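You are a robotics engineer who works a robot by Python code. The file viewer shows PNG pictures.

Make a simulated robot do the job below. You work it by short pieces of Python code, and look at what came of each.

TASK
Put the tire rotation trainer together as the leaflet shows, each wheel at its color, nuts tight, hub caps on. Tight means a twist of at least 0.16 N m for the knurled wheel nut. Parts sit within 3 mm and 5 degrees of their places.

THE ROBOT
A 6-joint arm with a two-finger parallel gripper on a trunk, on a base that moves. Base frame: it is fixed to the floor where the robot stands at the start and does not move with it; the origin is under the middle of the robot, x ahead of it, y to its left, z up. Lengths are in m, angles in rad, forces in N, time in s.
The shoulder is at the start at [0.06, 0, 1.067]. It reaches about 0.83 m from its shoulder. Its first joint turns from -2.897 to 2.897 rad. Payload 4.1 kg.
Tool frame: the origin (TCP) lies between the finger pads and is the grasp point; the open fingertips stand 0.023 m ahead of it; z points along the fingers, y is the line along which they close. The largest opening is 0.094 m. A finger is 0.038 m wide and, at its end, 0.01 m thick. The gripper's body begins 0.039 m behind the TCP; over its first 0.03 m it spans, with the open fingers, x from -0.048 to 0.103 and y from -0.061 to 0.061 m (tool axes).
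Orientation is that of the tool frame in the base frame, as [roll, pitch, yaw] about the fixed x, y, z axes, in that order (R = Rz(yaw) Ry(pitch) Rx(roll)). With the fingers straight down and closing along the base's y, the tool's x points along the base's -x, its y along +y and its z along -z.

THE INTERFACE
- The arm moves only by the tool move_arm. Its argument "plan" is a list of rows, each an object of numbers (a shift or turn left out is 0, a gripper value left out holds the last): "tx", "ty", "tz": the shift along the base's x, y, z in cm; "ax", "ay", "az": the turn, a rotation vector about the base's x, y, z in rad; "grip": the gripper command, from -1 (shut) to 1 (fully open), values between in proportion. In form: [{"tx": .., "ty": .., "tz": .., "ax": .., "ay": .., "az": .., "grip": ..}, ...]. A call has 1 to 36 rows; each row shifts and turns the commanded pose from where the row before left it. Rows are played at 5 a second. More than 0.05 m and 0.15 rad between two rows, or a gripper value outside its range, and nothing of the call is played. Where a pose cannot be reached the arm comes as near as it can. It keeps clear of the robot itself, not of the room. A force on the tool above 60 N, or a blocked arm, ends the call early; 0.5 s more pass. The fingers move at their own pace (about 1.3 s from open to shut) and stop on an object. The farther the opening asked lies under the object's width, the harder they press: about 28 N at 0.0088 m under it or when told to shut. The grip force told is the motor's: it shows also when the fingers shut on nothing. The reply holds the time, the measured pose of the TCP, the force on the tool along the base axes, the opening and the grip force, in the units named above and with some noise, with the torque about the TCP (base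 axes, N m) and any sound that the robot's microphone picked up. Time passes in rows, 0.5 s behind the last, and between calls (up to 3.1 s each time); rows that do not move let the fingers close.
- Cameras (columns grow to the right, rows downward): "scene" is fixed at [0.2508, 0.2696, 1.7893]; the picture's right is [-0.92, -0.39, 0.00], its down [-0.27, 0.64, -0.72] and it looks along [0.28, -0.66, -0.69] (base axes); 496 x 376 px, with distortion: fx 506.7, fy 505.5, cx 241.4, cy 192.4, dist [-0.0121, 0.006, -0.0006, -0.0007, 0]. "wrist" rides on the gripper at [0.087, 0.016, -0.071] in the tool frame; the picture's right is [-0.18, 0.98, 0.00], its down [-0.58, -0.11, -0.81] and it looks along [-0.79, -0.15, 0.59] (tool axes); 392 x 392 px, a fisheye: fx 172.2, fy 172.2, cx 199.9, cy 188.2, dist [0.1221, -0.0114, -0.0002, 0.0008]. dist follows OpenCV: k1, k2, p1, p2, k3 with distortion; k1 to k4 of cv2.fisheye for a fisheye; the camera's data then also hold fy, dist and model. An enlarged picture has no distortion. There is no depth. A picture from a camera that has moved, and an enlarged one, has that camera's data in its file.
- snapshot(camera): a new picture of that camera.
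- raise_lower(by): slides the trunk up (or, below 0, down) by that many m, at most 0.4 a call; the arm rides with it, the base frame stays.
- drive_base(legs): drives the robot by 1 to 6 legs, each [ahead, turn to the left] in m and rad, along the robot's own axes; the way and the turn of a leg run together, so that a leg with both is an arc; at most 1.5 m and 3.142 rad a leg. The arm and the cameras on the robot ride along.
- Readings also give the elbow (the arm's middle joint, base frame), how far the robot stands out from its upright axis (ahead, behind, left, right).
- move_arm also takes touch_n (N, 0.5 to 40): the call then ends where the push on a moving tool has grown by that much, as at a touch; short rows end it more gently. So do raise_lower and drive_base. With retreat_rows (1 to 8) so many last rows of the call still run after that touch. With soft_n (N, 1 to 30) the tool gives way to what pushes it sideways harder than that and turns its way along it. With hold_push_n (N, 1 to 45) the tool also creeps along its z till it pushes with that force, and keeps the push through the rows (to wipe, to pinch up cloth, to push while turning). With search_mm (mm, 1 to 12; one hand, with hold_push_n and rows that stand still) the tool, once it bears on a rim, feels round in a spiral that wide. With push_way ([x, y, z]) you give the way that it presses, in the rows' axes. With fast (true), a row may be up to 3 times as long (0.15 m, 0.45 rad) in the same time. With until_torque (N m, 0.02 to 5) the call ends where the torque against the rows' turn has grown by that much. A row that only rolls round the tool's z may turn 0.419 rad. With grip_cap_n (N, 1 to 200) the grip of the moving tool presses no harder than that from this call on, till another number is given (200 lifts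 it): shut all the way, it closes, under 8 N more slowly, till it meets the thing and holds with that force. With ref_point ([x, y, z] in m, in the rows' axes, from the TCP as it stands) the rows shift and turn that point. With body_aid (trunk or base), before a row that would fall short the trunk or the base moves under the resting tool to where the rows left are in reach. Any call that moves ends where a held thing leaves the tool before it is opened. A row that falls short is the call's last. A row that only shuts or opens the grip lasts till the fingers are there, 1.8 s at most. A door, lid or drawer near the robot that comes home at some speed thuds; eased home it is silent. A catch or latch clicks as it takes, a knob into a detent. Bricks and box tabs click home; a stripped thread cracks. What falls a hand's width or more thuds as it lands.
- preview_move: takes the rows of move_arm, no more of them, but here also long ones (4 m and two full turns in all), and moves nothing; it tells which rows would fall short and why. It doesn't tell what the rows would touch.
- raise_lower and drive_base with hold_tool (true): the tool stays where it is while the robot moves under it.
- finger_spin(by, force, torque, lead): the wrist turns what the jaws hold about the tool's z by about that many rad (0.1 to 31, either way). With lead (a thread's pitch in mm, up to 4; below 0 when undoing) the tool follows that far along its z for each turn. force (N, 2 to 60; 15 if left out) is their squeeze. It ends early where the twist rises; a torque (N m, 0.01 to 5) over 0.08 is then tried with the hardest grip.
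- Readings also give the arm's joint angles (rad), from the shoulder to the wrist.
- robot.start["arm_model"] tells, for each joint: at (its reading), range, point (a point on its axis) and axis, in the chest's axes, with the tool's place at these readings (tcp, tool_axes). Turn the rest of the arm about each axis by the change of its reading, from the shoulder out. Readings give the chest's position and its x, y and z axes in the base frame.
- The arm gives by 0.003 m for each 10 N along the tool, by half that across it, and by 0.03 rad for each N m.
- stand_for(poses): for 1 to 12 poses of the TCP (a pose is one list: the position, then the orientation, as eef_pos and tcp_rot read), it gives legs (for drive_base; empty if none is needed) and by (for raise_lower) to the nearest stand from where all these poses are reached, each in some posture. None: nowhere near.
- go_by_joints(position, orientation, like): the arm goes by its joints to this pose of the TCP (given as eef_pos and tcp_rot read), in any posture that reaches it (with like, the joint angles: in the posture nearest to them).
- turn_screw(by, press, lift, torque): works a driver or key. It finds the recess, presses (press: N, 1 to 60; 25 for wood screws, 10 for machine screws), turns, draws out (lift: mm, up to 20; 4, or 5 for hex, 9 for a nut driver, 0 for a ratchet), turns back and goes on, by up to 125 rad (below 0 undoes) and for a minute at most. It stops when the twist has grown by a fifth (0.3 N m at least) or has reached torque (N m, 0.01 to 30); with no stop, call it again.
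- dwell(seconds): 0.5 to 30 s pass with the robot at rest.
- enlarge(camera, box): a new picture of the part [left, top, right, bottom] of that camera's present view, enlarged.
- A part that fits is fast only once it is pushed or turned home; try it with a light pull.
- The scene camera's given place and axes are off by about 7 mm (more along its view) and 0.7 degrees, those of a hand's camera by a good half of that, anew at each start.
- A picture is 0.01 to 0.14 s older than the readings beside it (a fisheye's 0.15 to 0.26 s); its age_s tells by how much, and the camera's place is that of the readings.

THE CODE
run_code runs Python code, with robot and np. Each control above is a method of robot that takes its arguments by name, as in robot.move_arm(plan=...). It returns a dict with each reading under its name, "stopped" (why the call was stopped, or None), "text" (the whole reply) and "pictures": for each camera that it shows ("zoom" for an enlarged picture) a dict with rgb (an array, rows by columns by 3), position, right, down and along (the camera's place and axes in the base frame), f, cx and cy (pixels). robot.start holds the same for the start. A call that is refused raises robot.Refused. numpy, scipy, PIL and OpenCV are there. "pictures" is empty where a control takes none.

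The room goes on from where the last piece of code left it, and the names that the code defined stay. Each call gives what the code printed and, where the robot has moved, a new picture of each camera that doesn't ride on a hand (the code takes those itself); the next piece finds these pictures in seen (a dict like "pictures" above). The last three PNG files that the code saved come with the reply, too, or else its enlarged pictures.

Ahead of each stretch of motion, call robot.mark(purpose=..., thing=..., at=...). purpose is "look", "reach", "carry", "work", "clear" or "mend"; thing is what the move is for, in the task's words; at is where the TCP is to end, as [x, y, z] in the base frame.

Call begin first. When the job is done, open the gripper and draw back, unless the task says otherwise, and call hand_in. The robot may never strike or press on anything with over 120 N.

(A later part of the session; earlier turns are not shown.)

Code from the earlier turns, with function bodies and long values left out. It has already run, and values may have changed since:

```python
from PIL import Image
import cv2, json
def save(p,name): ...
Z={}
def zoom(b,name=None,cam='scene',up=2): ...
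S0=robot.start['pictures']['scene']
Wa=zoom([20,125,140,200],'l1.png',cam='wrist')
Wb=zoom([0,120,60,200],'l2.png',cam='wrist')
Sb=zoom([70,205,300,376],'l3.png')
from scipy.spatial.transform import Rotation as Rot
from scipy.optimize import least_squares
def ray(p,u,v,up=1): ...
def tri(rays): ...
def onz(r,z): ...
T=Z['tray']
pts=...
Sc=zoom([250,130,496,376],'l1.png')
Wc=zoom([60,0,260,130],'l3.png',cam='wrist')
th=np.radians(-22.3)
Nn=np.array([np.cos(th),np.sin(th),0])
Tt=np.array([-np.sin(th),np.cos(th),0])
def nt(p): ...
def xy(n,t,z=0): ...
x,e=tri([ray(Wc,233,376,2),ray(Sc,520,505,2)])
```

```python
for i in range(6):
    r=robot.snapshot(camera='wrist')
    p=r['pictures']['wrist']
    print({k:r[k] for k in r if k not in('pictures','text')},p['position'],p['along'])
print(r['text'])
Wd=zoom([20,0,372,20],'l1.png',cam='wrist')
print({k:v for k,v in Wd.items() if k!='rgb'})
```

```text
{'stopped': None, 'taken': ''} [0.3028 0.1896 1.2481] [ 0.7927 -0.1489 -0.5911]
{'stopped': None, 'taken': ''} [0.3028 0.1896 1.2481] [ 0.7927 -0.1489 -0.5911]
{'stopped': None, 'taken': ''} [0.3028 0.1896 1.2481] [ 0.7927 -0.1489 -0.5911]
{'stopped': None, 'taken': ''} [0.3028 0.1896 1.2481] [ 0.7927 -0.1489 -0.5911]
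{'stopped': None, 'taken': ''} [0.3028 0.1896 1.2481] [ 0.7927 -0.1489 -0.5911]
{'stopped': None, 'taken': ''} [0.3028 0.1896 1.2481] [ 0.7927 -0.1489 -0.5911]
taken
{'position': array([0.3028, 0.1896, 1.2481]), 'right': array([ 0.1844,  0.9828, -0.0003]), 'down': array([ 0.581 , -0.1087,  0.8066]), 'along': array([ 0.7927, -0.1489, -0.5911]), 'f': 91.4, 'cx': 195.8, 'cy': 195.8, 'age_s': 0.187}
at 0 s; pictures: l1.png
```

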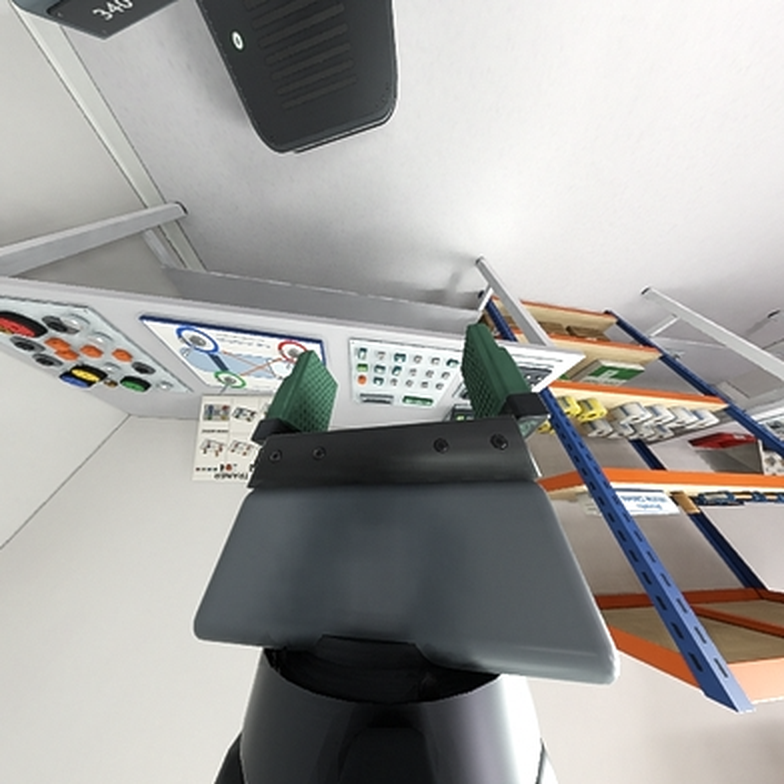

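```python
AM=robot.start['arm_model']
idx=[0,1,3,4,5,6]
def fk(q):
    R=np.array(AM['tool_axes'],float).T; p=np.array(AM['tcp'],float)
    for j,i in reversed(list(enumerate(idx))):
        a=np.array(AM['axis'][i]);a=a/np.linalg.norm(a); c=np.array(AM['point'][i])
        Rj=Rot.from_rotvec(a*(q[j]-AM['at'][i])).as_matrix()
        p=c+Rj@(p-c); R=Rj@R
    return p,R
lo=np.array([AM['range'][i][0] for i in idx]);hi=np.array([AM['range'][i][1] for i in idx])
def Rdown(psi):
    # psi: heading of the direction the camera looks toward (tool -x), fingers straight down
    return Rot.from_euler('z',psi).as_matrix()@np.diag([-1.,1,-1])
def ik(p,psi,base,q0=None):
    bx,by,h,cz=base
    Rb=Rot.from_euler('z',h).as_matrix()
    pl=Rb.T@(np.array(p)-[bx,by,cz]); Rl=Rb.T@Rdown(psi)
    az=np.arctan2(pl[1],pl[0]-.06)
    if q0 is None: q0=np.array([-az,0.5,1.2,0,1.4,np.clip(az-(psi-h),-2.9,2.9)])
    def f(q):
        a,R=fk(q); return np.r_[a-pl,0.2*Rot.from_matrix(R@Rl.T).as_rotvec()]
    s=least_squares(f,np.clip(q0,lo+1e-3,hi-1e-3),bounds=(lo,hi))
    return s.x,np.linalg.norm(s.fun)
ZT=0.854
px=dict(wB=(233,59,.0226),wY=(222,106,.0226),wG=(137,130,.0226),wR=(342,200,.0226),d1=(291,92,.014),d2=(324,128,.014),d3=(297,249,.014),d4=(145,210,.014),
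 n1=(180,90,.012),n2=(380,141,.012),n3=(356,166,.012),n4=(404,174,.012),h1=(82,171,.018),h2=(196,160,.018),h3=(237,266,.018),h4=(281,292,.018),
 c1=(269,154,.02),c2=(287,182,.02),c3=(239,205,.02),c4=(191,238,.02),p1=(187,102,.012),p2=(245,135,.012))
P={k:onz(ray(T,u,v),ZT+h) for k,(u,v,h) in px.items()}
for k,(u,v) in dict(sB=(755,270),sG=(543,104),sR=(391,571),sY=(181,365)).items(): P[k]=onz(ray(Sb,u,v,2),0.917)
for k in P: print(k,P[k],nt(P[k]))
for n,t,h in [(0.28,-0.31,-0.6),(0.27,-0.30,-0.45),(0.27,-0.29,-0.7)]:
    b=xy(n,t); base=(b[0],b[1],h,1.068)
    print(base)
    for k in ['wB','sY','sR','sB','h4','n4','n1','h1']:
        for z in (0.875,0.98):
            q,e=ik([*P[k][:2],z],th,base); print(' ',k,z,q.round(2),round(e,4))
```

```text
wB [ 0.5602 -0.8927  0.8766] [ 0.857  -0.6134  0.8766]
wY [ 0.5452 -0.8106  0.8766] [ 0.812  -0.5431  0.8766]
wG [ 0.6138 -0.7389  0.8766] [ 0.8483 -0.4507  0.8766]
wR [ 0.3903 -0.7192  0.8766] [ 0.634  -0.5173  0.8766]
d1 [ 0.4869 -0.8727  0.868 ] [ 0.7817 -0.6226  0.868 ]
d2 [ 0.4378 -0.8284  0.868 ] [ 0.7194 -0.6003  0.868 ]
d3 [ 0.4133 -0.6453  0.868 ] [ 0.6272 -0.4402  0.868 ]
d4 [ 0.5661 -0.6386  0.868 ] [ 0.7661 -0.3761  0.868 ]
n1 [ 0.5993 -0.8312  0.866 ] [ 0.8699 -0.5416  0.866 ]
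n2 [ 0.379  -0.8333  0.866 ] [ 0.6668 -0.6272  0.866 ]
n3 [ 0.392  -0.7855  0.866 ] [ 0.6608 -0.578   0.866 ]
n4 [ 0.3441 -0.7927  0.866 ] [ 0.6192 -0.6029  0.866 ]
h1 [ 0.6436 -0.6628  0.872 ] [ 0.847 -0.369  0.872]
h2 [ 0.5433 -0.7237  0.872 ] [ 0.7773 -0.4634  0.872 ]
h3 [ 0.458  -0.5977  0.872 ] [ 0.6506 -0.3792  0.872 ]
h4 [ 0.4103 -0.582   0.872 ] [ 0.6005 -0.3827  0.872 ]
c1 [ 0.4772 -0.7595  0.874 ] [ 0.7297 -0.5216  0.874 ]
c2 [ 0.4481 -0.726   0.874 ] [ 0.69   -0.5017  0.874 ]
c3 [ 0.4817 -0.6755  0.874 ] [ 0.702  -0.4422  0.874 ]
c4 [ 0.5097 -0.6139  0.874 ] [ 0.7045 -0.3746  0.874 ]
p1 [ 0.5854 -0.8148  0.866 ] [ 0.8508 -0.5318  0.866 ]
p2 [ 0.5112 -0.7874  0.866 ] [ 0.7717 -0.5345  0.866 ]
sB [ 0.5102 -0.3592  0.917 ] [ 0.6084 -0.1387  0.917 ]
sG [ 0.6589 -0.4179  0.917 ] [ 0.7682 -0.1367  0.917 ]
sR [ 0.5944 -0.1402  0.917 ] [0.6031 0.0958 0.917 ]
sY [ 0.7429 -0.1974  0.917 ] [0.7623 0.0992 0.917 ]
(np.float64(0.14142731169402745), np.float64(-0.3930627373677139), -0.6, 1.068)
  wB 0.875 [ 0.3   1.04  1.08 -0.    1.03 -0.51] 0.0
  wB 0.98 [ 0.3   0.89  1.03 -0.    1.23 -0.51] 0.0
  sY 0.875 [-0.99  1.05  1.05  0.    1.04  0.78] 0.0
  sY 0.98 [-0.99  0.9   1.    0.    1.24  0.78] 0.0
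  sR 0.875 [-1.22  0.75  1.64  0.    0.75  1.01] 0.0
  sR 0.98 [-1.22  0.55  1.61  0.    0.98  1.01] 0.0
  sB 0.875 [-0.81  0.39  2.32 -0.    0.43  0.6 ] 0.0
  sB 0.98 [-0.81  0.1   2.28  0.    0.76  0.6 ] 0.0
  h4 0.875 [ 0.01  0.28  2.52 -0.    0.34 -0.23] 0.0
  h4 0.98 [ 0.01 -0.07  2.47 -0.    0.74 -0.23] 0.0
  n4 0.875 [ 0.57  0.53  2.06 -0.    0.55 -0.78] 0.0
  n4 0.98 [ 0.57  0.29  2.02 -0.    0.83 -0.78] 0.0
  n1 0.875 [ 0.18  0.97  1.21 -0.    0.96 -0.39] 0.0
  n1 0.98 [ 0.18  0.81  1.17 -0.    1.16 -0.39] 0.0
  h1 0.875 [-0.12  0.78  1.57 -0.    0.79 -0.09] 0.0
  h1 0.98 [-0.12  0.6   1.53 -0.    1.01 -0.09] 0.0
(np.float64(0.13596977610545968), np.float64(-0.380016078588566), -0.45, 1.068)
  wB 0.875 [ 0.47  1.11  0.94 -0.    1.09 -0.53] 0.0
  wB 0.98 [ 0.47  0.97  0.88 -0.    1.29 -0.53] 0.0
  sY 0.875 [-0.81  1.03  1.1   0.    1.02  0.75] 0.0
  sY 0.98 [-0.81  0.87  1.05  0.    1.21  0.75] 0.0
  sR 0.875 [-1.03  0.72  1.69  0.    0.73  0.97] 0.0
  sR 0.98 [-1.03  0.52  1.66  0.    0.96  0.97] 0.0
  sB 0.875 [-0.6   0.39  2.33 -0.    0.43  0.54] 0.0
  sB 0.98 [-0.6   0.09  2.29 -0.    0.76  0.54] 0.0
  h4 0.875 [ 0.22  0.31  2.47 -0.    0.36 -0.28] 0.0
  h4 0.98 [ 0.22 -0.03  2.43 -0.    0.74 -0.28] 0.0
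  n4 0.875 [ 0.74  0.57  1.98 -0.    0.59 -0.8 ] 0.0
  n4 0.98 [ 0.74  0.34  1.95  0.    0.86 -0.8 ] 0.0
  n1 0.875 [ 0.35  1.02  1.11 -0.    1.01 -0.41] 0.0
  n1 0.98 [ 0.35  0.87  1.06 -0.    1.21 -0.41] 0.0
  h1 0.875 [ 0.06  0.81  1.52 -0.    0.81 -0.13] 0.0
  h1 0.98 [ 0.06  0.63  1.48 -0.    1.03 -0.13] 0.0
(np.float64(0.13976433770074975), np.float64(-0.3707639814047082), -0.7, 1.068)
  wB 0.875 [ 0.21  1.11  0.94 -0.    1.09 -0.52] 0.0
  wB 0.98 [ 0.21  0.97  0.88 -0.    1.29 -0.52] 0.0
  sY 0.875 [-1.06  1.05  1.06  0.    1.03  0.75] 0.0
  sY 0.98 [-1.06  0.9   1.01  0.    1.23  0.75] 0.0
  sR 0.875 [-1.28  0.73  1.67  0.    0.74  0.97] 0.0
  sR 0.98 [-1.28  0.54  1.63  0.    0.97  0.97] 0.0
  sB 0.875 [-0.85  0.4   2.31 -0.    0.44  0.54] 0.0
  sB 0.98 [-0.85  0.11  2.27  0.    0.77  0.54] 0.0
  h4 0.875 [-0.05  0.31  2.47 -0.    0.36 -0.26] 0.0
  h4 0.98 [-0.05 -0.02  2.42 -0.    0.74 -0.27] 0.0
  n4 0.875 [ 0.48  0.57  1.99 -0.    0.59 -0.79] 0.0
  n4 0.98 [ 0.48  0.34  1.95 -0.    0.85 -0.79] 0.0
  n1 0.875 [ 0.09  1.02  1.1  -0.    1.01 -0.41] 0.0
  n1 0.98 [ 0.09  0.87  1.05 -0.    1.21 -0.41] 0.0
  h1 0.875 [-0.19  0.82  1.5  -0.    0.82 -0.12] 0.0
  h1 0.98 [-0.19  0.64  1.47 -0.    1.04 -0.12] 0.0
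at 0 s; pictures: none, as the robot has not moved
```

```python
b=xy(0.262,-0.295); ch=np.arctan2(b[1],b[0]); L=np.hypot(b[0],b[1]); hf=-0.85
D=2*(hf-ch); h0=hf-D; La=L*(D/2)/np.sin(D/2)
print(h0,La,D)
Rb=Rot.from_euler('z',hf).as_matrix()
at=b+Rb@np.array([0.3897,0.173,1.178])
robot.mark(purpose='reach',thing='parts tray and trainer board',at=[float(x) for x in at])
r=robot.drive_base(legs=[[0,float(h0)],[float(La),float(D)]])
print(r['text'])
last=r
p=robot.snapshot(camera='wrist')['pictures']['wrist']; W1=p
print({k:v for k,v in p.items() if k!='rgb'})
Image.fromarray(p['rgb']).resize((980,980),Image.LANCZOS).save('l1.png')
```

```text
-1.6175667465812347 0.4044036696833392 0.7675667465812348
time_s: 6.8
eef_pos: [0.5369, -0.5218, 1.1774]
tcp_rot: [3.141, 0.0, 2.335]
ft_force: [0.3, 1.0, 0.0]
wrist_torque: [-0.01, 0.0, 0.0]
grip_width: 0.094
grasp_force: 0.1
joint angles: [-0.485, -0.005, 0.0, 1.758, 0.0, 1.389, 0.485]
elbow: [0.217, -0.4169, 1.3814]
trunk travel left (down, up): [-0.497, 0.093]
robot x, y, heading: [0.1422, -0.3608, -0.803]
stands out: [0.44, 0.256, 0.268, 0.268]
chest position: [0.1432, -0.3619, 1.0667]
chest axes: [[0.6928, -0.7212, 0.0001], [0.7212, 0.6928, -0.0001], [0.0, 0.0001, 1.0]]
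{'position': array([ 0.4895, -0.4479,  1.2482]), 'right': array([0.8358, 0.5491, 0.0014]), 'down': array([ 0.3228, -0.4934,  0.8077]), 'along': array([ 0.4442, -0.6747, -0.5896]), 'f': 172.2, 'cx': 199.9, 'cy': 188.2, 'fy': 172.2, 'dist': array([ 0.1221, -0.0114, -0.0002,  0.0008]), 'model': 'fisheye', 'age_s': 0.163}
at 7 s; pictures: scene, l1.png
```

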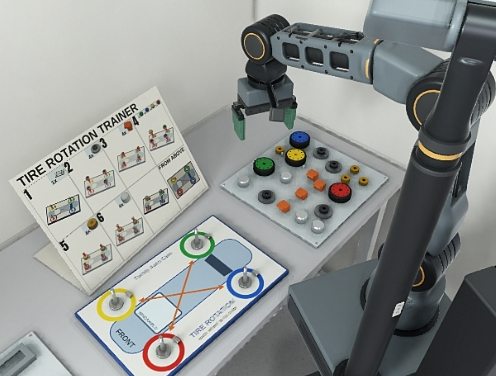

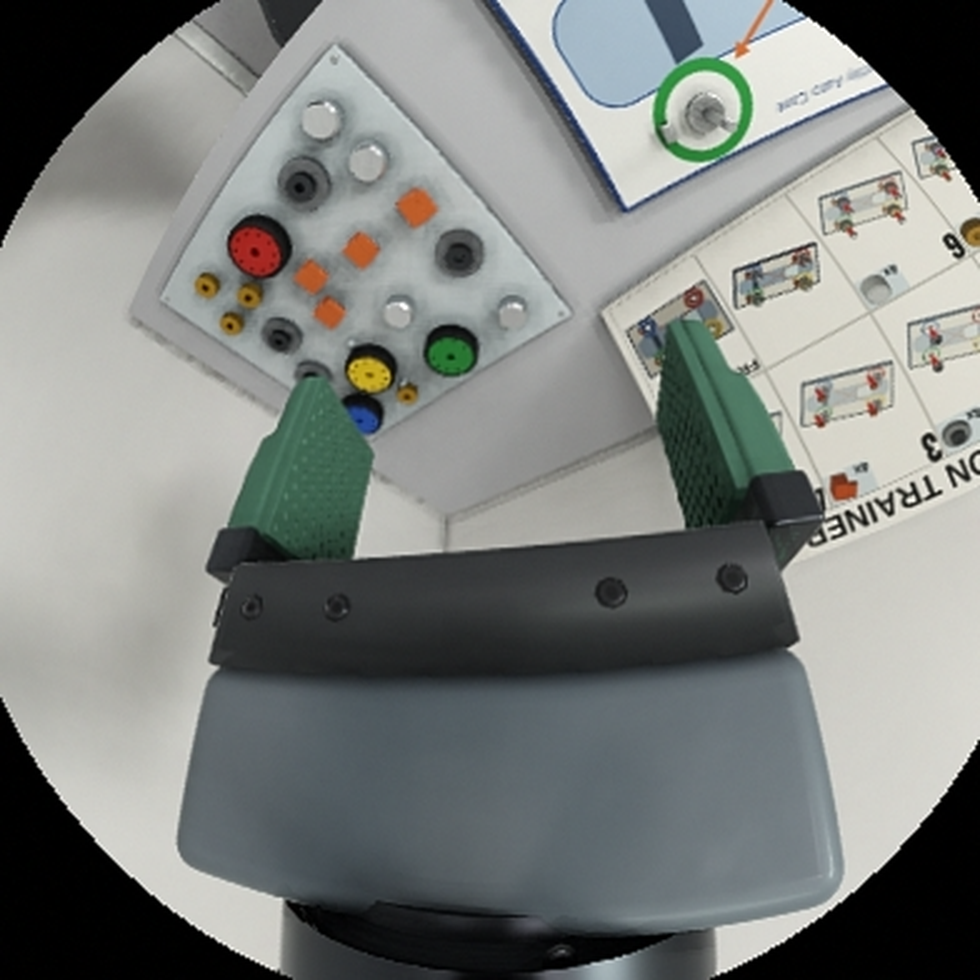

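```python
def curpose(r=None):
    r=r or last
    return np.array(r['eef_pos']),Rot.from_euler('xyz',r['tcp_rot']).as_matrix()
def row(dp=(0,0,0),dr=(0,0,0),g=None):
    d=dict(tx=float(dp[0]*100),ty=float(dp[1]*100),tz=float(dp[2]*100),ax=float(dr[0]),ay=float(dr[1]),az=float(dr[2]))
    if g is not None: d['grip']=float(g)
    return d
def prev(wps):
    p,R=curpose(); rows=[]
    for q,psi in wps:
        R2=Rdown(psi); rows.append(row(np.array(q)-p,Rot.from_matrix(R2@R.T).as_rotvec())); p=np.array(q);R=R2
    return robot.preview_move(plan=rows)
for k in ['sR','sY','sB','sG','wB','h4','n4','n1']:
    r=prev([([*P['d4'][:2],0.99],th),([*P[k][:2],0.99],th),([*P[k][:2],0.875],th)])
    print(k,r['text'])
```

```text
sR every row is in reach
sY every row is in reach
sB every row is in reach
sG every row is in reach
wB every row is in reach
h4 every row is in reach
n4 every row is in reach
n1 every row is in reach
at 7 s; pictures: scene
```

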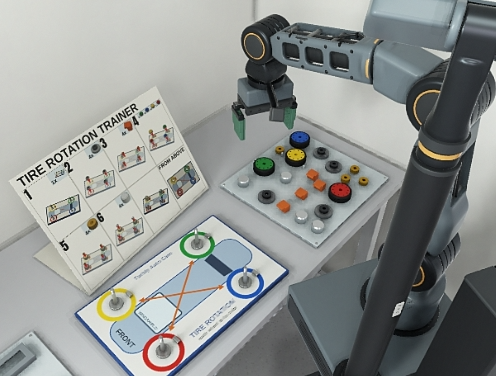

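```python
import pickle
def camR(p):
    M=np.array([p['right'],p['down'],p['along']],float).T
    U,_,Vt=np.linalg.svd(M); return U@Vt
def proj_raw(p,X):
    X=np.atleast_2d(X); Xc=(X-np.array(p['position']))@camR(p)
    if p.get('model')=='fisheye':
        rr=np.hypot(Xc[:,0],Xc[:,1]); t=np.arctan2(rr,Xc[:,2]); k=p['dist']
        td=t*(1+k[0]*t**2+k[1]*t**4+k[2]*t**6+k[3]*t**8)
        return np.c_[p['cx']+p['f']*td*Xc[:,0]/rr,p['cy']+p['fy']*td*Xc[:,1]/rr]
    return np.c_[p['cx']+p['f']*Xc[:,0]/Xc[:,2],p['cy']+p.get('fy',p['f'])*Xc[:,1]/Xc[:,2]]
def tile(cam,full,X,rad,minpx=None):
    X=np.array(X,float)
    pts=X+rad*np.array([[1,0,0],[-1,0,0],[0,1,0],[0,-1,0],[.7,.7,0],[-.7,.7,0],[.7,-.7,0],[-.7,-.7,0],[0,0,.6],[0,0,-.6]])
    uv=proj_raw(full,pts); H,W=full['rgb'].shape[:2]
    l,t=uv.min(0); r_,b=uv.max(0)
    l=max(0,l);t=max(0,t);r_=min(W,r_);b=min(H,b)
    if r_-l<8 or b-t<8: return None
    try: return robot.enlarge(camera=cam,box=[int(l),int(t),int(np.ceil(r_)),int(np.ceil(b))])['pictures']['zoom']
    except robot.Refused as e:
        print('ref',e); return None
def sheet(ims,name,cols=4,sz=None):
    ims=[i['rgb'] if isinstance(i,dict) else i for i in ims if i is not None]
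    if sz: ims=[cv2.resize(i,(sz,int(sz*i.shape[0]/i.shape[1])),interpolation=cv2.INTER_CUBIC) for i in ims]
    h=max(i.shape[0] for i in ims); w=max(i.shape[1] for i in ims); rows=(len(ims)+cols-1)//cols
    S=np.zeros((rows*h,min(cols,len(ims))*w,3),np.uint8)
    for n,i in enumerate(ims): S[n//cols*h:n//cols*h+i.shape[0],n%cols*w:n%cols*w+i.shape[1]]=i
    Image.fromarray(S).save(name)
RAD=dict(w=.042,d=.035,n=.025,h=.028,c=.028,s=.055,p=.02)
VIEWS=[]
def view(cam,keys,centers=None):
    full=robot.snapshot(camera=cam)['pictures'][cam]
    v=dict(cam=cam,full=full,tiles={},read={k:last[k] for k in last if k not in('pictures','text')},id=len(VIEWS))
    for k in keys:
        X=np.array(centers[k] if centers and k in centers else P[k],float)
        if k[0]=='s' and not(centers and k in centers): X[2]=0.878
        t=tile(cam,full,X,RAD.get(k[0],.04))
        if t is not None: v['tiles'][k]=t
    VIEWS.append(v); return v
allk=list(P)
v0=view('scene',allk)
v1=view('wrist',[k for k in allk if k not in('sB','sR','sY')])
sheet(list(v0['tiles'].values()),'l1.png',cols=6,sz=300)
sheet(list(v1['tiles'].values()),'l2.png',cols=6,sz=300)
print([(k,t['f']) for k,t in v1['tiles'].items()])
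```

```text
[('wB', 1462.3), ('wY', 1462.3), ('wG', 1462.3), ('wR', 1323.4), ('d1', 1462.3), ('d2', 1462.3), ('d3', 1406.1), ('d4', 1462.3), ('n1', 1462.3), ('n2', 1462.3), ('n3', 1462.3), ('n4', 1462.3), ('h1', 1462.3), ('h2', 1462.3), ('h3', 1462.3), ('h4', 1329.4), ('c1', 1462.3), ('c2', 1462.3), ('c3', 1462.3), ('c4', 1462.3), ('p1', 1462.3), ('p2', 1462.3), ('sG', 611.2)]
at 7 s; pictures: l1.png, l2.png
```

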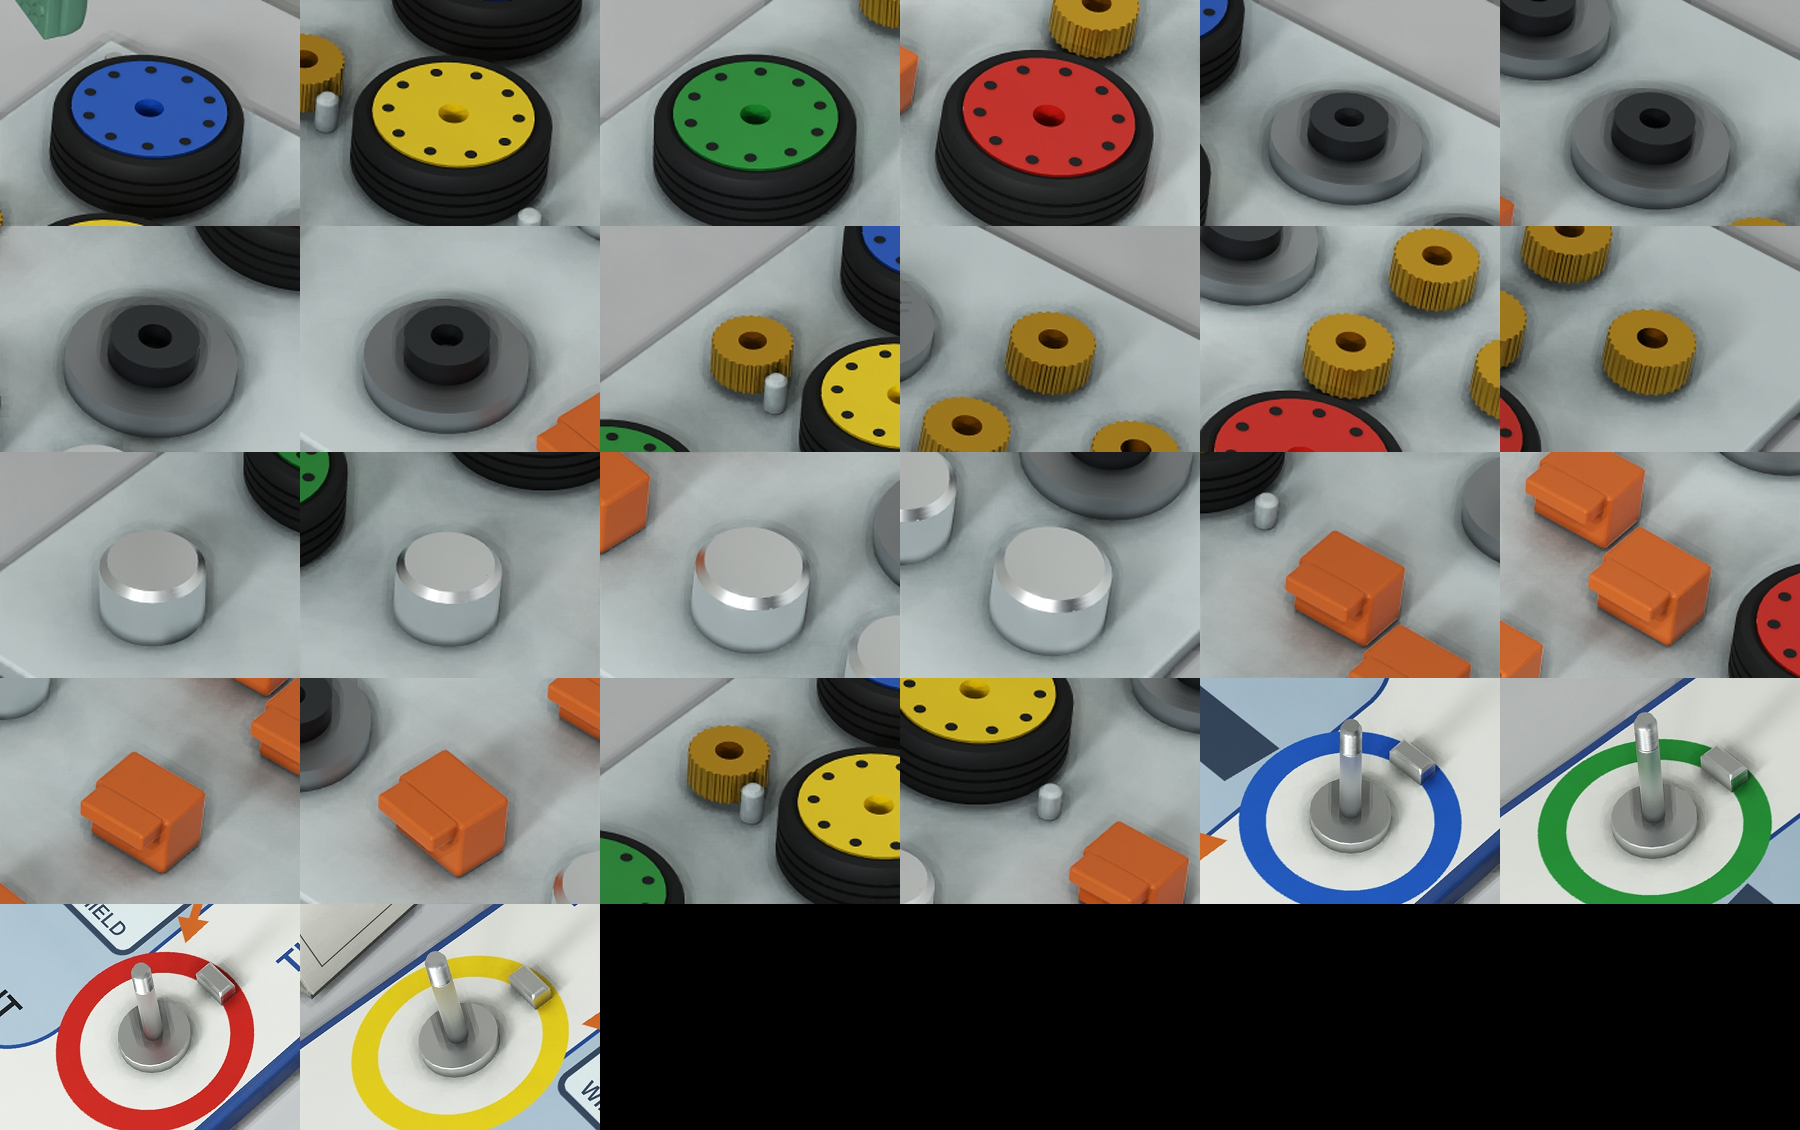

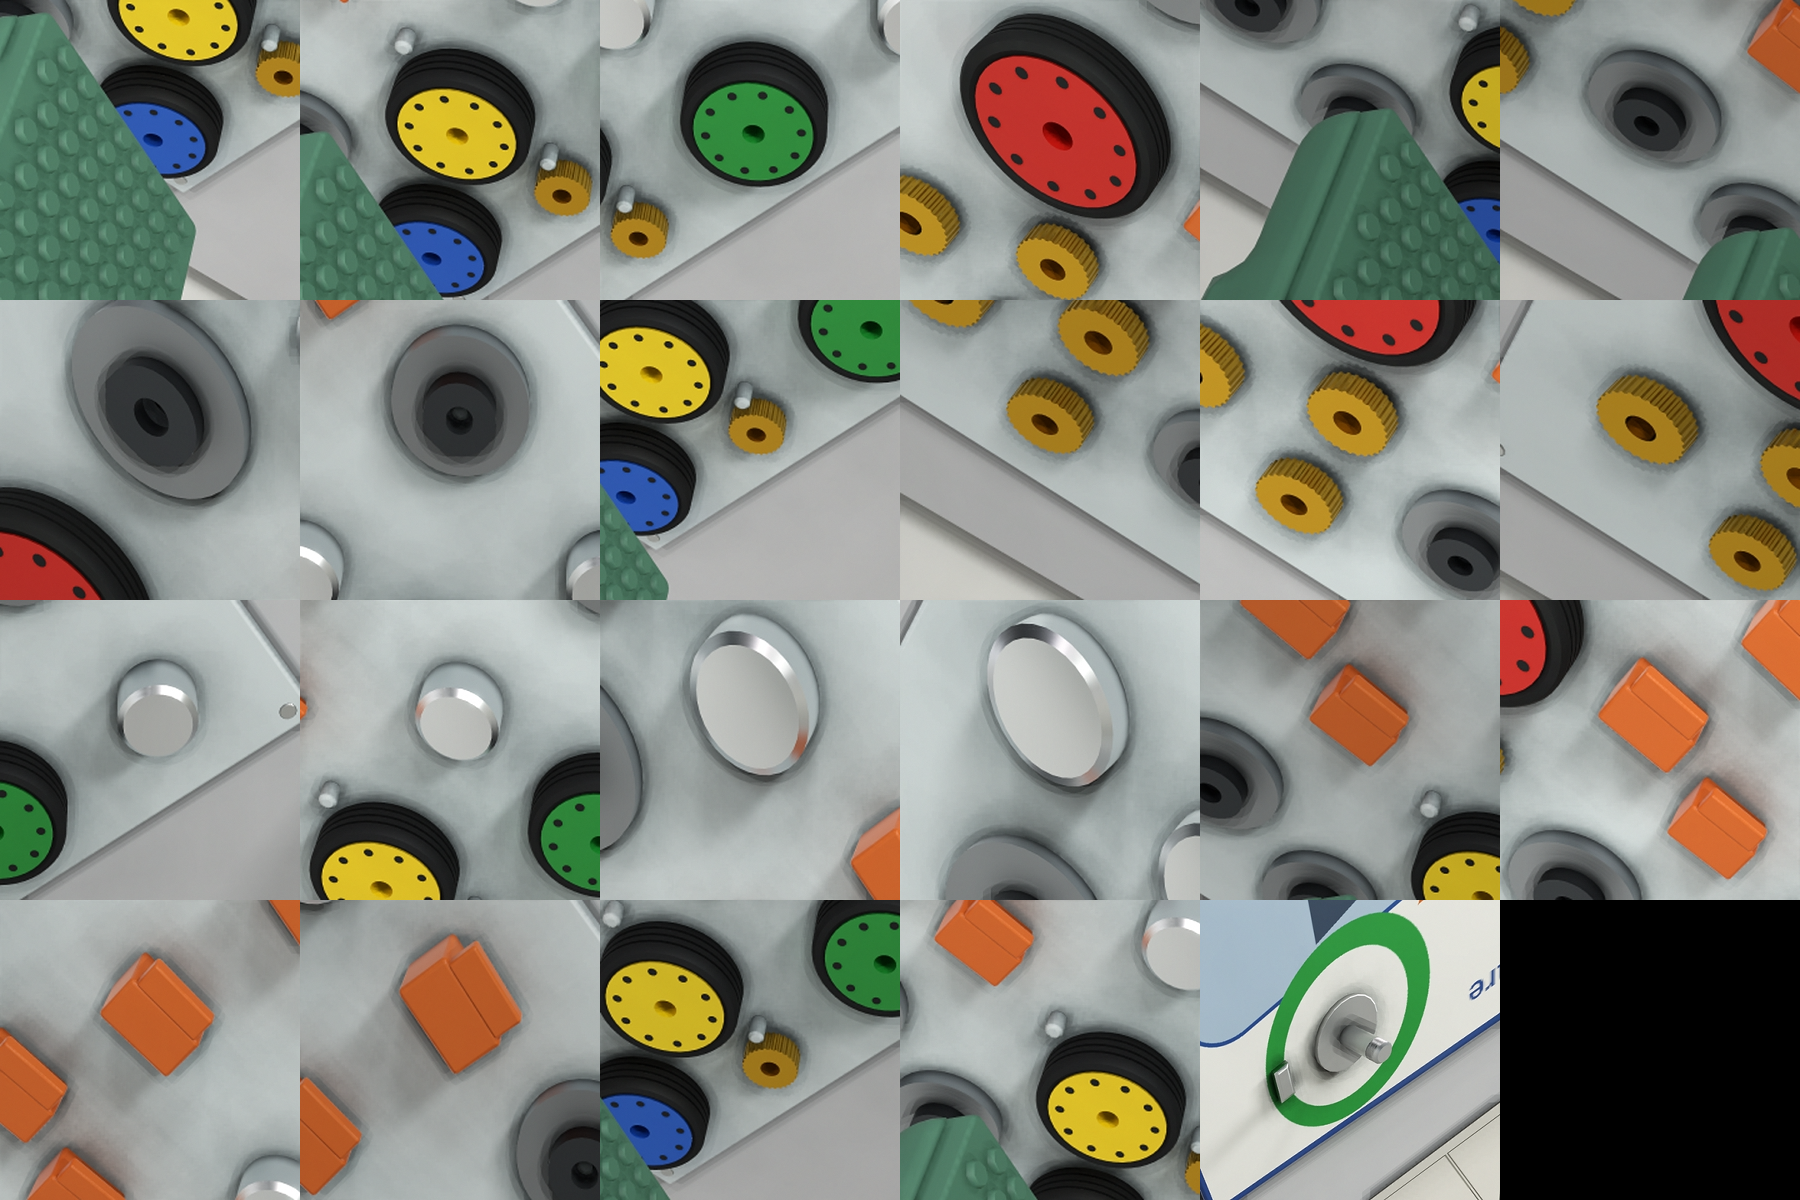

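```python
from scipy.ndimage import map_coordinates, gaussian_filter
def rectify(t,C,half,res=0.0001,R=None,o=None):
    R=camR(t) if R is None else R; o=np.array(t['position']) if o is None else o
    n=int(half/res); g=np.arange(-n,n+1)*res
    X,Y=np.meshgrid(g,-g)   # image right=+x, up=+y
    Pw=np.stack([X+C[0],Y+C[1],np.full_like(X,C[2])],-1)
    Xc=(Pw-o)@R
    u=(t['cx']+t['f']*Xc[...,0]/Xc[...,2]).astype(np.float32); v=(t['cy']+t['f']*Xc[...,1]/Xc[...,2]).astype(np.float32)
    im=cv2.remap(t['rgb'],u,v,cv2.INTER_CUBIC,borderMode=cv2.BORDER_REPLICATE)
    H,W=t['rgb'].shape[:2]; ok=(u>1)&(u<W-2)&(v>1)&(v<H-2)&(Xc[...,2]>0)
    return im,ok,n
def chan(im,mode):
    f=im.astype(np.float32)
    if mode=='gray': return f.mean(2)
    if mode=='log': return np.log(f.mean(2)+8)*60
    if mode=='min': return f.min(2)
    if mode=='max': return f.max(2)
    if mode=='sat': return f.max(2)-f.min(2)
    if mode=='rb': return f[...,0]-f[...,2]
def circ_ls(x,y,w,c0,r0,fixr=False,sc=0.7):
    if fixr:
        s=least_squares(lambda a:w*(np.hypot(x-a[0],y-a[1])-r0),c0,loss='cauchy',f_scale=sc); a=np.r_[s.x,r0]
    else:
        s=least_squares(lambda a:w*(np.hypot(x-a[0],y-a[1])-a[2]),np.r_[c0,r0],loss='cauchy',f_scale=sc); a=s.x
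    return a,np.hypot(x-a[0],y-a[1])-a[2]
def fitcircle(t,C,r,mode='log',pol=1,search=0.006,rtol=0.06,arc=None,res=0.0001,R=None,o=None,fixr=False,sig=1.5,win=5):
    """pol=+1: brighter outside; arc=(mid,half) in rad relative to the direction away from the camera"""
    C=np.array(C,float); o_=np.array(t['position']) if o is None else o; R_=camR(t) if R is None else R
    im,ok,n=rectify(t,C,r*(1+rtol)+search+0.002,res,R_,o_)
    I=gaussian_filter(chan(im,mode),sig); gy,gx=np.gradient(I); gx*=ok; gy*=ok
    away=np.arctan2(C[1]-o_[1],C[0]-o_[0])
    A=np.linspace(0,2*np.pi,120,endpoint=False)
    if arc is not None: A=away+arc[0]+np.linspace(-arc[1],arc[1],100)
    ca,sa=np.cos(A),-np.sin(A)
    m=np.hypot(gx,gy)+1e-6; cap=np.percentile(m,90)*0.7+1e-3; k=np.minimum(m,cap)/m
    G=[cv2.GaussianBlur(gx*k,(0,0),1.5),cv2.GaussianBlur(gy*k,(0,0),1.5)]
    s=int(search/res); ds=np.arange(-s,s+1,2 if s>15 else 1); best=(-1e9,)
    for rr in np.unique(np.round(r/res*(1+np.linspace(-rtol,rtol,max(1,int(rtol*r/res)+1)))*2)/2) if rtol>0 else [r/res]:
        ix=np.round(n+rr*ca).astype(int); iy=np.round(n+rr*sa).astype(int); sc=0
        for a in range(0,len(A),2):
            sl=np.ix_(iy[a]+ds,ix[a]+ds); g=G[0][sl]*ca[a]+G[1][sl]*sa[a]
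            sc=sc+(np.abs(g) if pol==0 else pol*g)
        j=np.unravel_index(np.argmax(sc),sc.shape)
        if sc[j]>best[0]: best=(sc[j],n+ds[j[1]],n+ds[j[0]],rr)
    a=np.array(best[1:],float)
    if fixr: a[2]=r/res
    for it,wn in enumerate((win,3)):
        d=np.arange(-wn,wn+.01,.25); xs=a[0]+(a[2]+d[None])*ca[:,None]; ys=a[1]+(a[2]+d[None])*sa[:,None]
        g=map_coordinates(gx,[ys,xs],order=1)*ca[:,None]+map_coordinates(gy,[ys,xs],order=1)*sa[:,None]
        g=np.abs(g) if pol==0 else pol*g
        j=g.argmax(1); mx=g.max(1); good=(j>0)&(j<len(d)-1)&(mx>0.25*np.percentile(mx,70))&(mx>0)
        if good.sum()<12: return None
        wv=np.clip(g-0.6*mx[:,None],0,None); dd=(wv*d).sum(1)/(wv.sum(1)+1e-9)
        x=(a[0]+(a[2]+dd)*ca)[good]; y=(a[1]+(a[2]+dd)*sa)[good]
        a,e=circ_ls(x,y,1.0,a[:2],a[2],fixr)
    X=np.array([C[0]+(a[0]-n)*res,C[1]-(a[1]-n)*res,C[2]])
    vis=im.copy()
    for xx,yy,ee in zip(x,y,e): cv2.circle(vis,(int(round(xx)),int(round(yy))),1,(255,0,255) if abs(ee)<1.2 else (0,255,255),-1)
    cv2.drawMarker(vis,(int(round(a[0])),int(round(a[1]))),(255,0,255),cv2.MARKER_CROSS,12,1)
    dcam=R_.T@(X-o_); dist=np.linalg.norm(dcam)
    return dict(X=X,r=a[2]*res,d=dcam/dist,ang=a[2]*res/dist,inl=float((np.abs(e)<1.2).sum()/len(A)),rms=float(np.median(np.abs(e))*res),vis=vis)
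def fitdots(t,C,R=None,o=None,res=0.0001):
    C=np.array(C,float); o_=np.array(t['position']) if o is None else o; R_=camR(t) if R is None else R
    im,ok,n=rectify(t,C,0.034,res,R_,o_)
    s=gaussian_filter(chan(im,'max'),1.0); sat=gaussian_filter(chan(im,'sat'),1.0)
    yy,xx=np.mgrid[:2*n+1,:2*n+1]; rr=np.hypot(xx-n,yy-n)*res
    hi_=np.median(sat[(rr>0.008)&(rr<0.013)]); 
    nl,lab,st,cen=cv2.connectedComponentsWithStats((sat<hi_*0.45).astype(np.uint8))
    pts=[]
    for i in range(1,nl):
        if 400<st[i,4]<1500 and abs(st[i,2]-st[i,3])<7 and 0.011<np.hypot(*(cen[i]-n))*res<0.028:
            mk=np.hypot(xx-cen[i][0],yy-cen[i][1])<st[i,2]/2+6
            if not ok[mk].all(): continue
            bg=np.median(s[mk&(np.hypot(xx-cen[i][0],yy-cen[i][1])>st[i,2]/2+4)]); fg=np.percentile(s[mk],20)
            w=np.clip(((bg-s[mk])/(bg-fg)-0.2)/0.6,0,1); pts.append([(w*xx[mk]).sum()/w.sum(),(w*yy[mk]).sum()/w.sum()])
    if len(pts)<6: return None
    pts=np.array(pts); a,e=circ_ls(pts[:,0],pts[:,1],1.0,np.array([n,n],float),190.)
    X=np.array([C[0]+(a[0]-n)*res,C[1]-(a[1]-n)*res,C[2]]); vis=im.copy()
    for q in pts: cv2.circle(vis,(int(round(q[0])),int(round(q[1]))),3,(255,0,255),-1)
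    cv2.drawMarker(vis,(int(round(a[0])),int(round(a[1]))),(255,0,255),cv2.MARKER_CROSS,20,1)
    dcam=R_.T@(X-o_); dist=np.linalg.norm(dcam)
    return dict(X=X,r=a[2]*res,d=dcam/dist,ang=a[2]*res/dist,inl=len(pts)/10,rms=float(np.std(e)*res),vis=vis)
ims=[]
for v in (v0,v1):
    for k in ['wG','d4','n4','h3','c4','sG']:
        C=P[k].copy()
        if k=='sG': C[2]=0.863
        im,ok,n=rectify(v['tiles'][k],C,0.05 if k=='sG' else 0.03,0.0002 if k=='sG' else 0.00012)
        ims.append(im)
sheet(ims,'l1.png',cols=4)
for v in (v0,v1):
    for k in ['wB','wY','wG','wR']:
        m=fitdots(v['tiles'][k],P[k]); print(v['id'],k,m and (m['X'],round(m['r'],5),m['inl'],m['rms']))
```

```text
0 wB (array([ 0.5592, -0.8934,  0.8766]), np.float64(0.0199), 1.0, 4.740786124565327e-05)
0 wY (array([ 0.5441, -0.8114,  0.8766]), np.float64(0.01989), 1.0, 4.283727614665514e-05)
0 wG (array([ 0.6124, -0.739 ,  0.8766]), np.float64(0.01988), 1.0, 4.3078966865191307e-05)
0 wR (array([ 0.39  , -0.7189,  0.8766]), np.float64(0.01988), 1.0, 2.697619996691399e-05)
1 wB None
1 wY (array([ 0.5421, -0.8002,  0.8766]), np.float64(0.01982), 0.6, 1.682116669806671e-05)
1 wG (array([ 0.6098, -0.7276,  0.8766]), np.float64(0.01983), 0.6, 1.076781861797552e-05)
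1 wR (array([ 0.3879, -0.7095,  0.8766]), np.float64(0.01978), 0.7, 1.789500789769401e-05)
at 7 s; pictures: none, as the robot has not moved
```

View /workdir/runs/start0/l1.png

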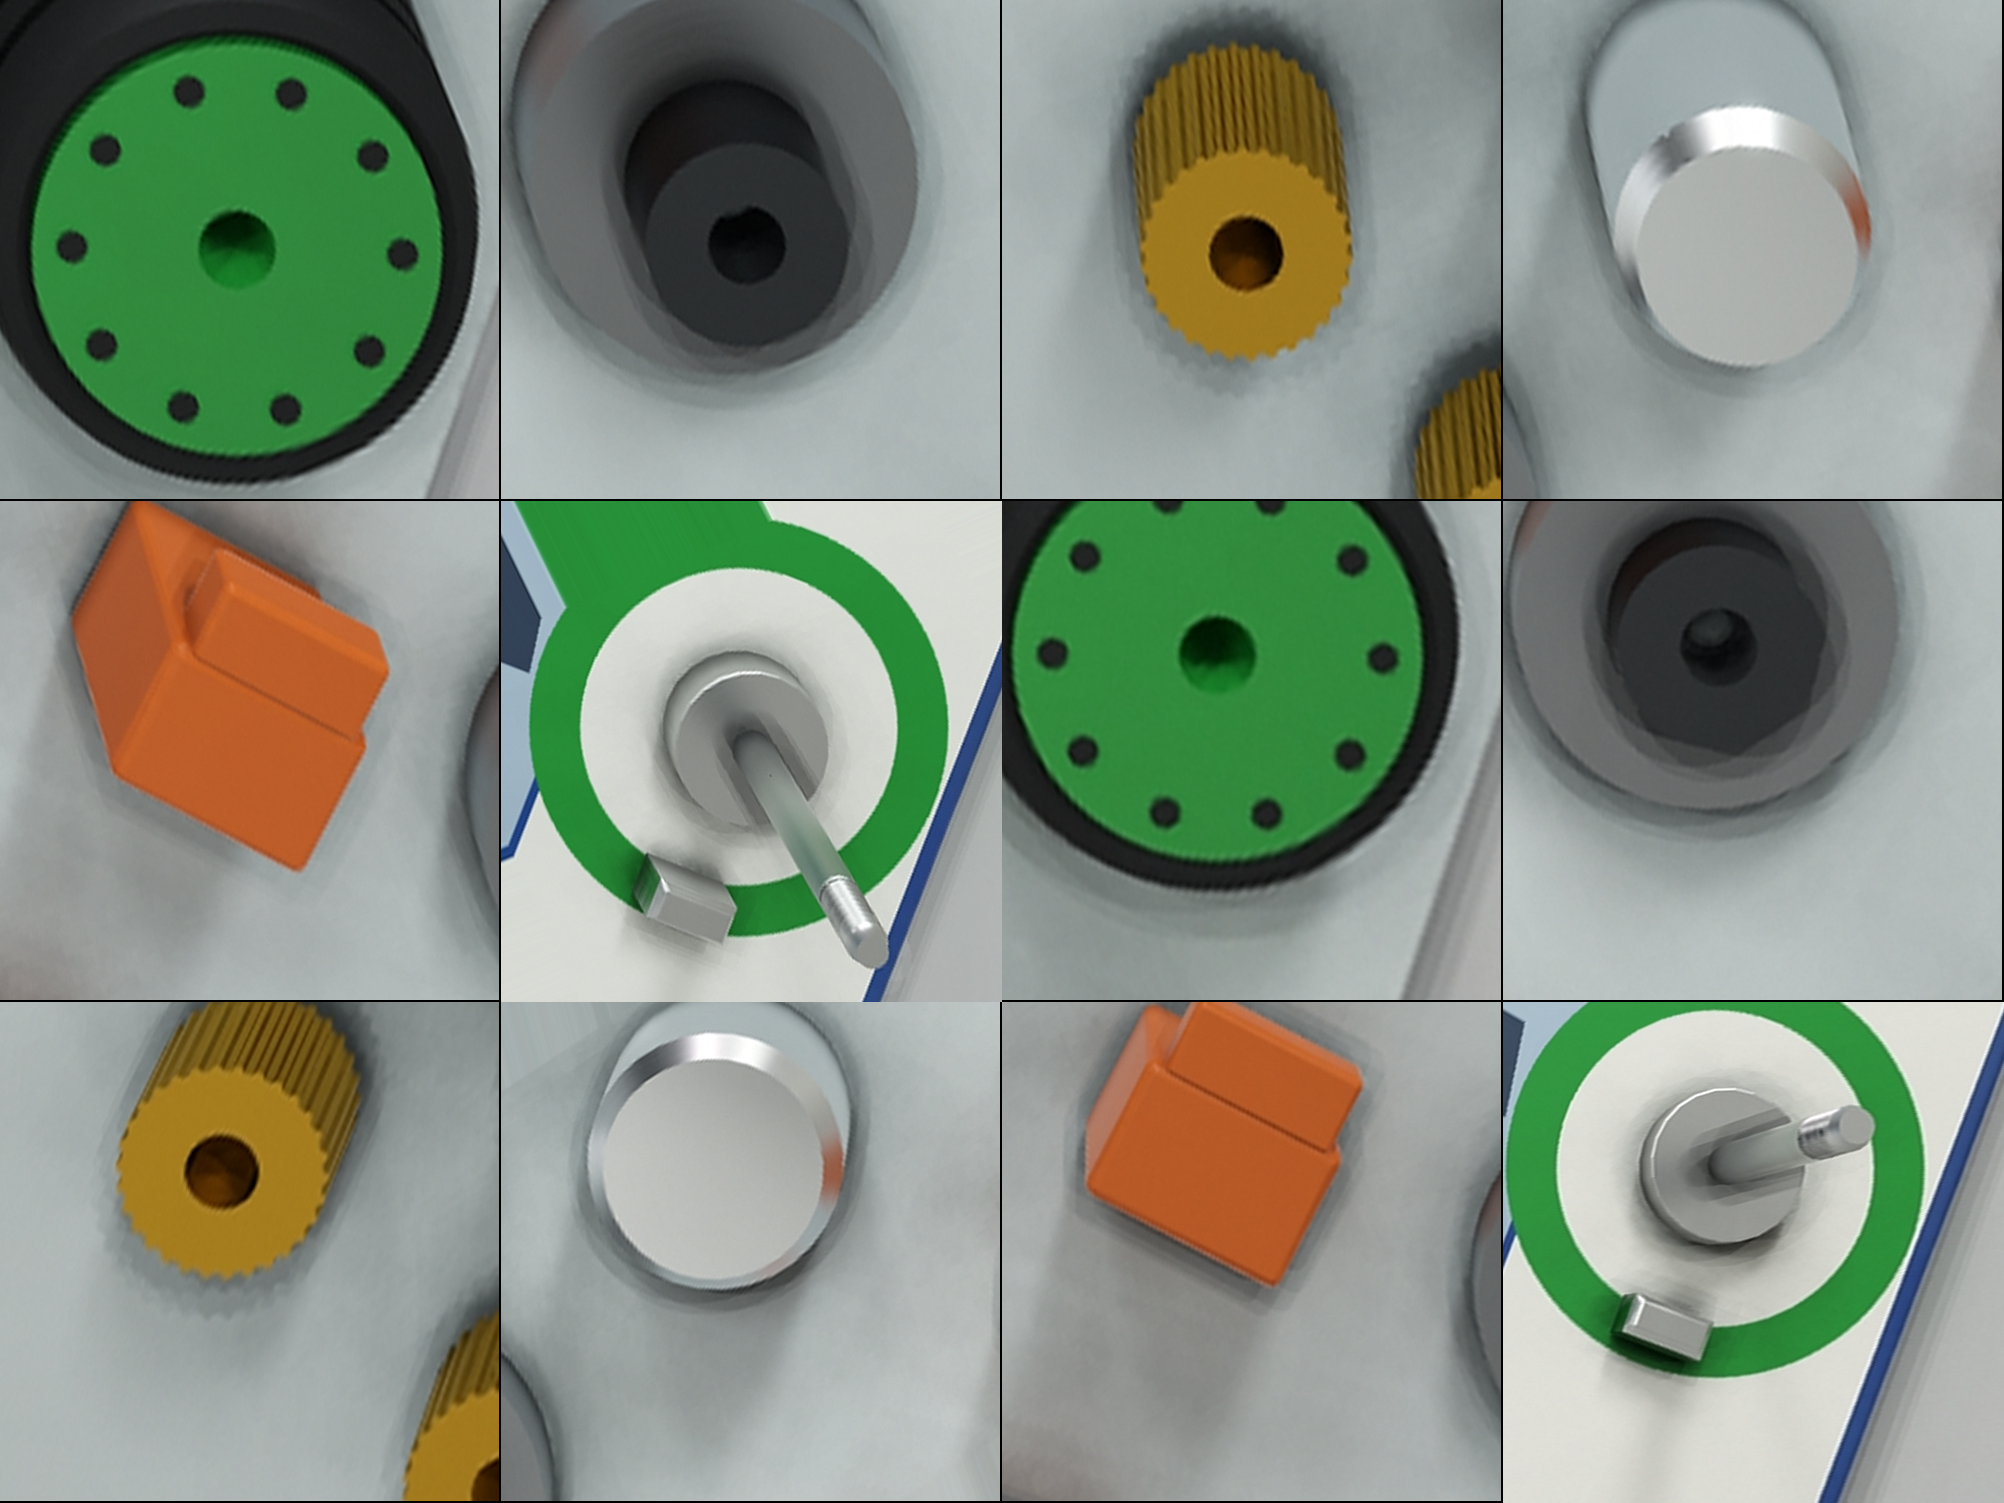

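```python
CAL=dict(wrist=np.zeros(6),scene=np.zeros(6)); VOFF={}
def campose(v,cal=None,voff=None):
    cal=CAL[v['cam']] if cal is None else cal
    R=camR(v['full']); o=np.array(v['full']['position'],float)
    o=o+R@cal[3:]; R=R@Rot.from_rotvec(cal[:3]).as_matrix()
    if voff is not None: o=o+voff[3:]; R=Rot.from_rotvec(voff[:3]).as_matrix()@R
    return R,o
F={k:P[k].copy() for k in P if k[0] in 'wdnhs'}
for k in F:
    if k[0]=='s': F[k][2]=0.863
RK=dict(w=0.02,d=0.0046,n=0.0044,h=0.0132,s=0.0317)
def measure(v,k,C=None,search=0.004,use_off=True):
    t=v['tiles'][k]; R,o=campose(v,voff=VOFF.get(v['id']) if use_off else None); C=F[k] if C is None else C
    if k[0]=='w':
        m=fitcircle(t,C,0.0248,'sat',-1,search=max(search,0.002),rtol=0.03,R=R,o=o,res=0.0002)
        return m and fitdots(t,m['X'],R=R,o=o)
    if k[0]=='d':
        if search>0.003:
            m=fitcircle(t,C,0.012,'log',1,search=search,rtol=0.03,R=R,o=o,arc=(0,1.9))
            if m is None: return None
            C=m['X']
        return fitcircle(t,C,RK['d'],'log',1,search=0.003,rtol=0.05,R=R,o=o)
    if k[0]=='n': return fitcircle(t,C,RK['n'],'max',1,search=search,rtol=0.05,R=R,o=o)
    if k[0]=='h': return fitcircle(t,C,RK['h'],'gray',0,search=search,rtol=0.02,R=R,o=o,win=3)
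    if k[0]=='s': return fitcircle(t,C,RK['s'],'sat',1,search=search,rtol=0.03,R=R,o=o,res=0.0002)
OBS={}
def measure_view(v,search=0.004,skip=(),show=None,quiet=False):
    ims=[]
    for k in v['tiles']:
        if k not in F or k in skip: continue
        try: m=measure(v,k,search=search)
        except Exception as e: print(k,'err',e); m=None
        if m is None: print(v['id'],k,'none'); OBS.pop((v['id'],k),None); continue
        good=m['inl']>0.5
        if not quiet: print(v['id'],k,((m['X']-F[k])[:2]*1e3).round(2),'r',round(m['r']*1e3,2),'inl',round(m['inl'],2),'' if good else 'BAD')
        if good: OBS[(v['id'],k)]=m
        else: OBS.pop((v['id'],k),None)
        ims.append(m['vis'])
    if show and ims: sheet(ims,show,cols=6,sz=280)
measure_view(v0,0.004,show='l1.png')
for k in F:
    if (0,k) in OBS: F[k]=OBS[(0,k)]['X'].copy()
VOFF[1]=np.array([0,0,0,0.0025,-0.0105,0])
measure_view(v1,0.005,skip=('d1',),show='l2.png')
```

```text
0 wB [-0.99 -0.71] r 19.9 inl 1.0 
0 wY [-1.1  -0.76] r 19.89 inl 1.0 
0 wG [-1.46 -0.17] r 19.88 inl 1.0 
0 wR [-0.27  0.27] r 19.88 inl 1.0 
0 d1 [-1.28  2.61] r 4.57 inl 0.93 
0 d2 [-2.08  2.79] r 4.56 inl 0.99 
0 d3 [-1.54  0.18] r 4.56 inl 1.0 
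0 d4 [-0.42  0.46] r 4.58 inl 0.89 
0 n1 [-0.33  0.3 ] r 4.44 inl 1.0 
0 n2 [-1.21  1.14] r 4.42 inl 1.0 
0 n3 [-0.42  1.23] r 4.43 inl 1.0 
0 n4 [-0.63 -0.54] r 4.44 inl 1.0 
0 h1 [-0.26 -1.47] r 13.23 inl 0.7 
0 h2 [-0.55 -0.55] r 13.23 inl 0.84 
0 h3 [-0.63 -0.8 ] r 13.23 inl 0.78 
0 h4 [-0.81 -1.18] r 13.22 inl 0.85 
0 sB [-1.9   3.94] r 31.66 inl 0.88 
0 sG [-2.53  4.92] r 31.72 inl 0.88 
0 sR [-1.99  3.31] r 31.67 inl 0.88 
0 sY [-2.35  2.94] r 31.68 inl 0.9 
1 wB [1.01 0.88] r 19.92 inl 0.6 
1 wY [0.5  0.65] r 19.85 inl 1.0 
1 wG [-0.09  0.99] r 19.85 inl 1.0 
1 wR [ 0.41 -1.  ] r 19.8 inl 1.0 
1 d2 [0.03 0.25] r 4.52 inl 1.0 
1 d3 [-1.17 -0.03] r 4.59 inl 1.0 
1 d4 [-1.12  1.41] r 4.61 inl 0.86 
1 n1 [0.33 1.62] r 4.42 inl 0.97 
1 n2 [-0.02 -0.18] r 4.43 inl 1.0 
1 n3 [-0.29 -0.05] r 4.43 inl 1.0 
1 n4 [-0.19 -0.44] r 4.43 inl 1.0 
1 h1 [-0.69  1.94] r 13.25 inl 0.65 
1 h2 [-0.46  1.  ] r 13.25 inl 0.81 
1 h3 [-1.34  0.18] r 13.21 inl 0.88 
1 h4 [-1.4  -0.32] r 13.2 inl 0.8 
1 sG [-2.63  1.34] r 31.73 inl 0.88
at 7 s; pictures: l1.png, l2.png
```

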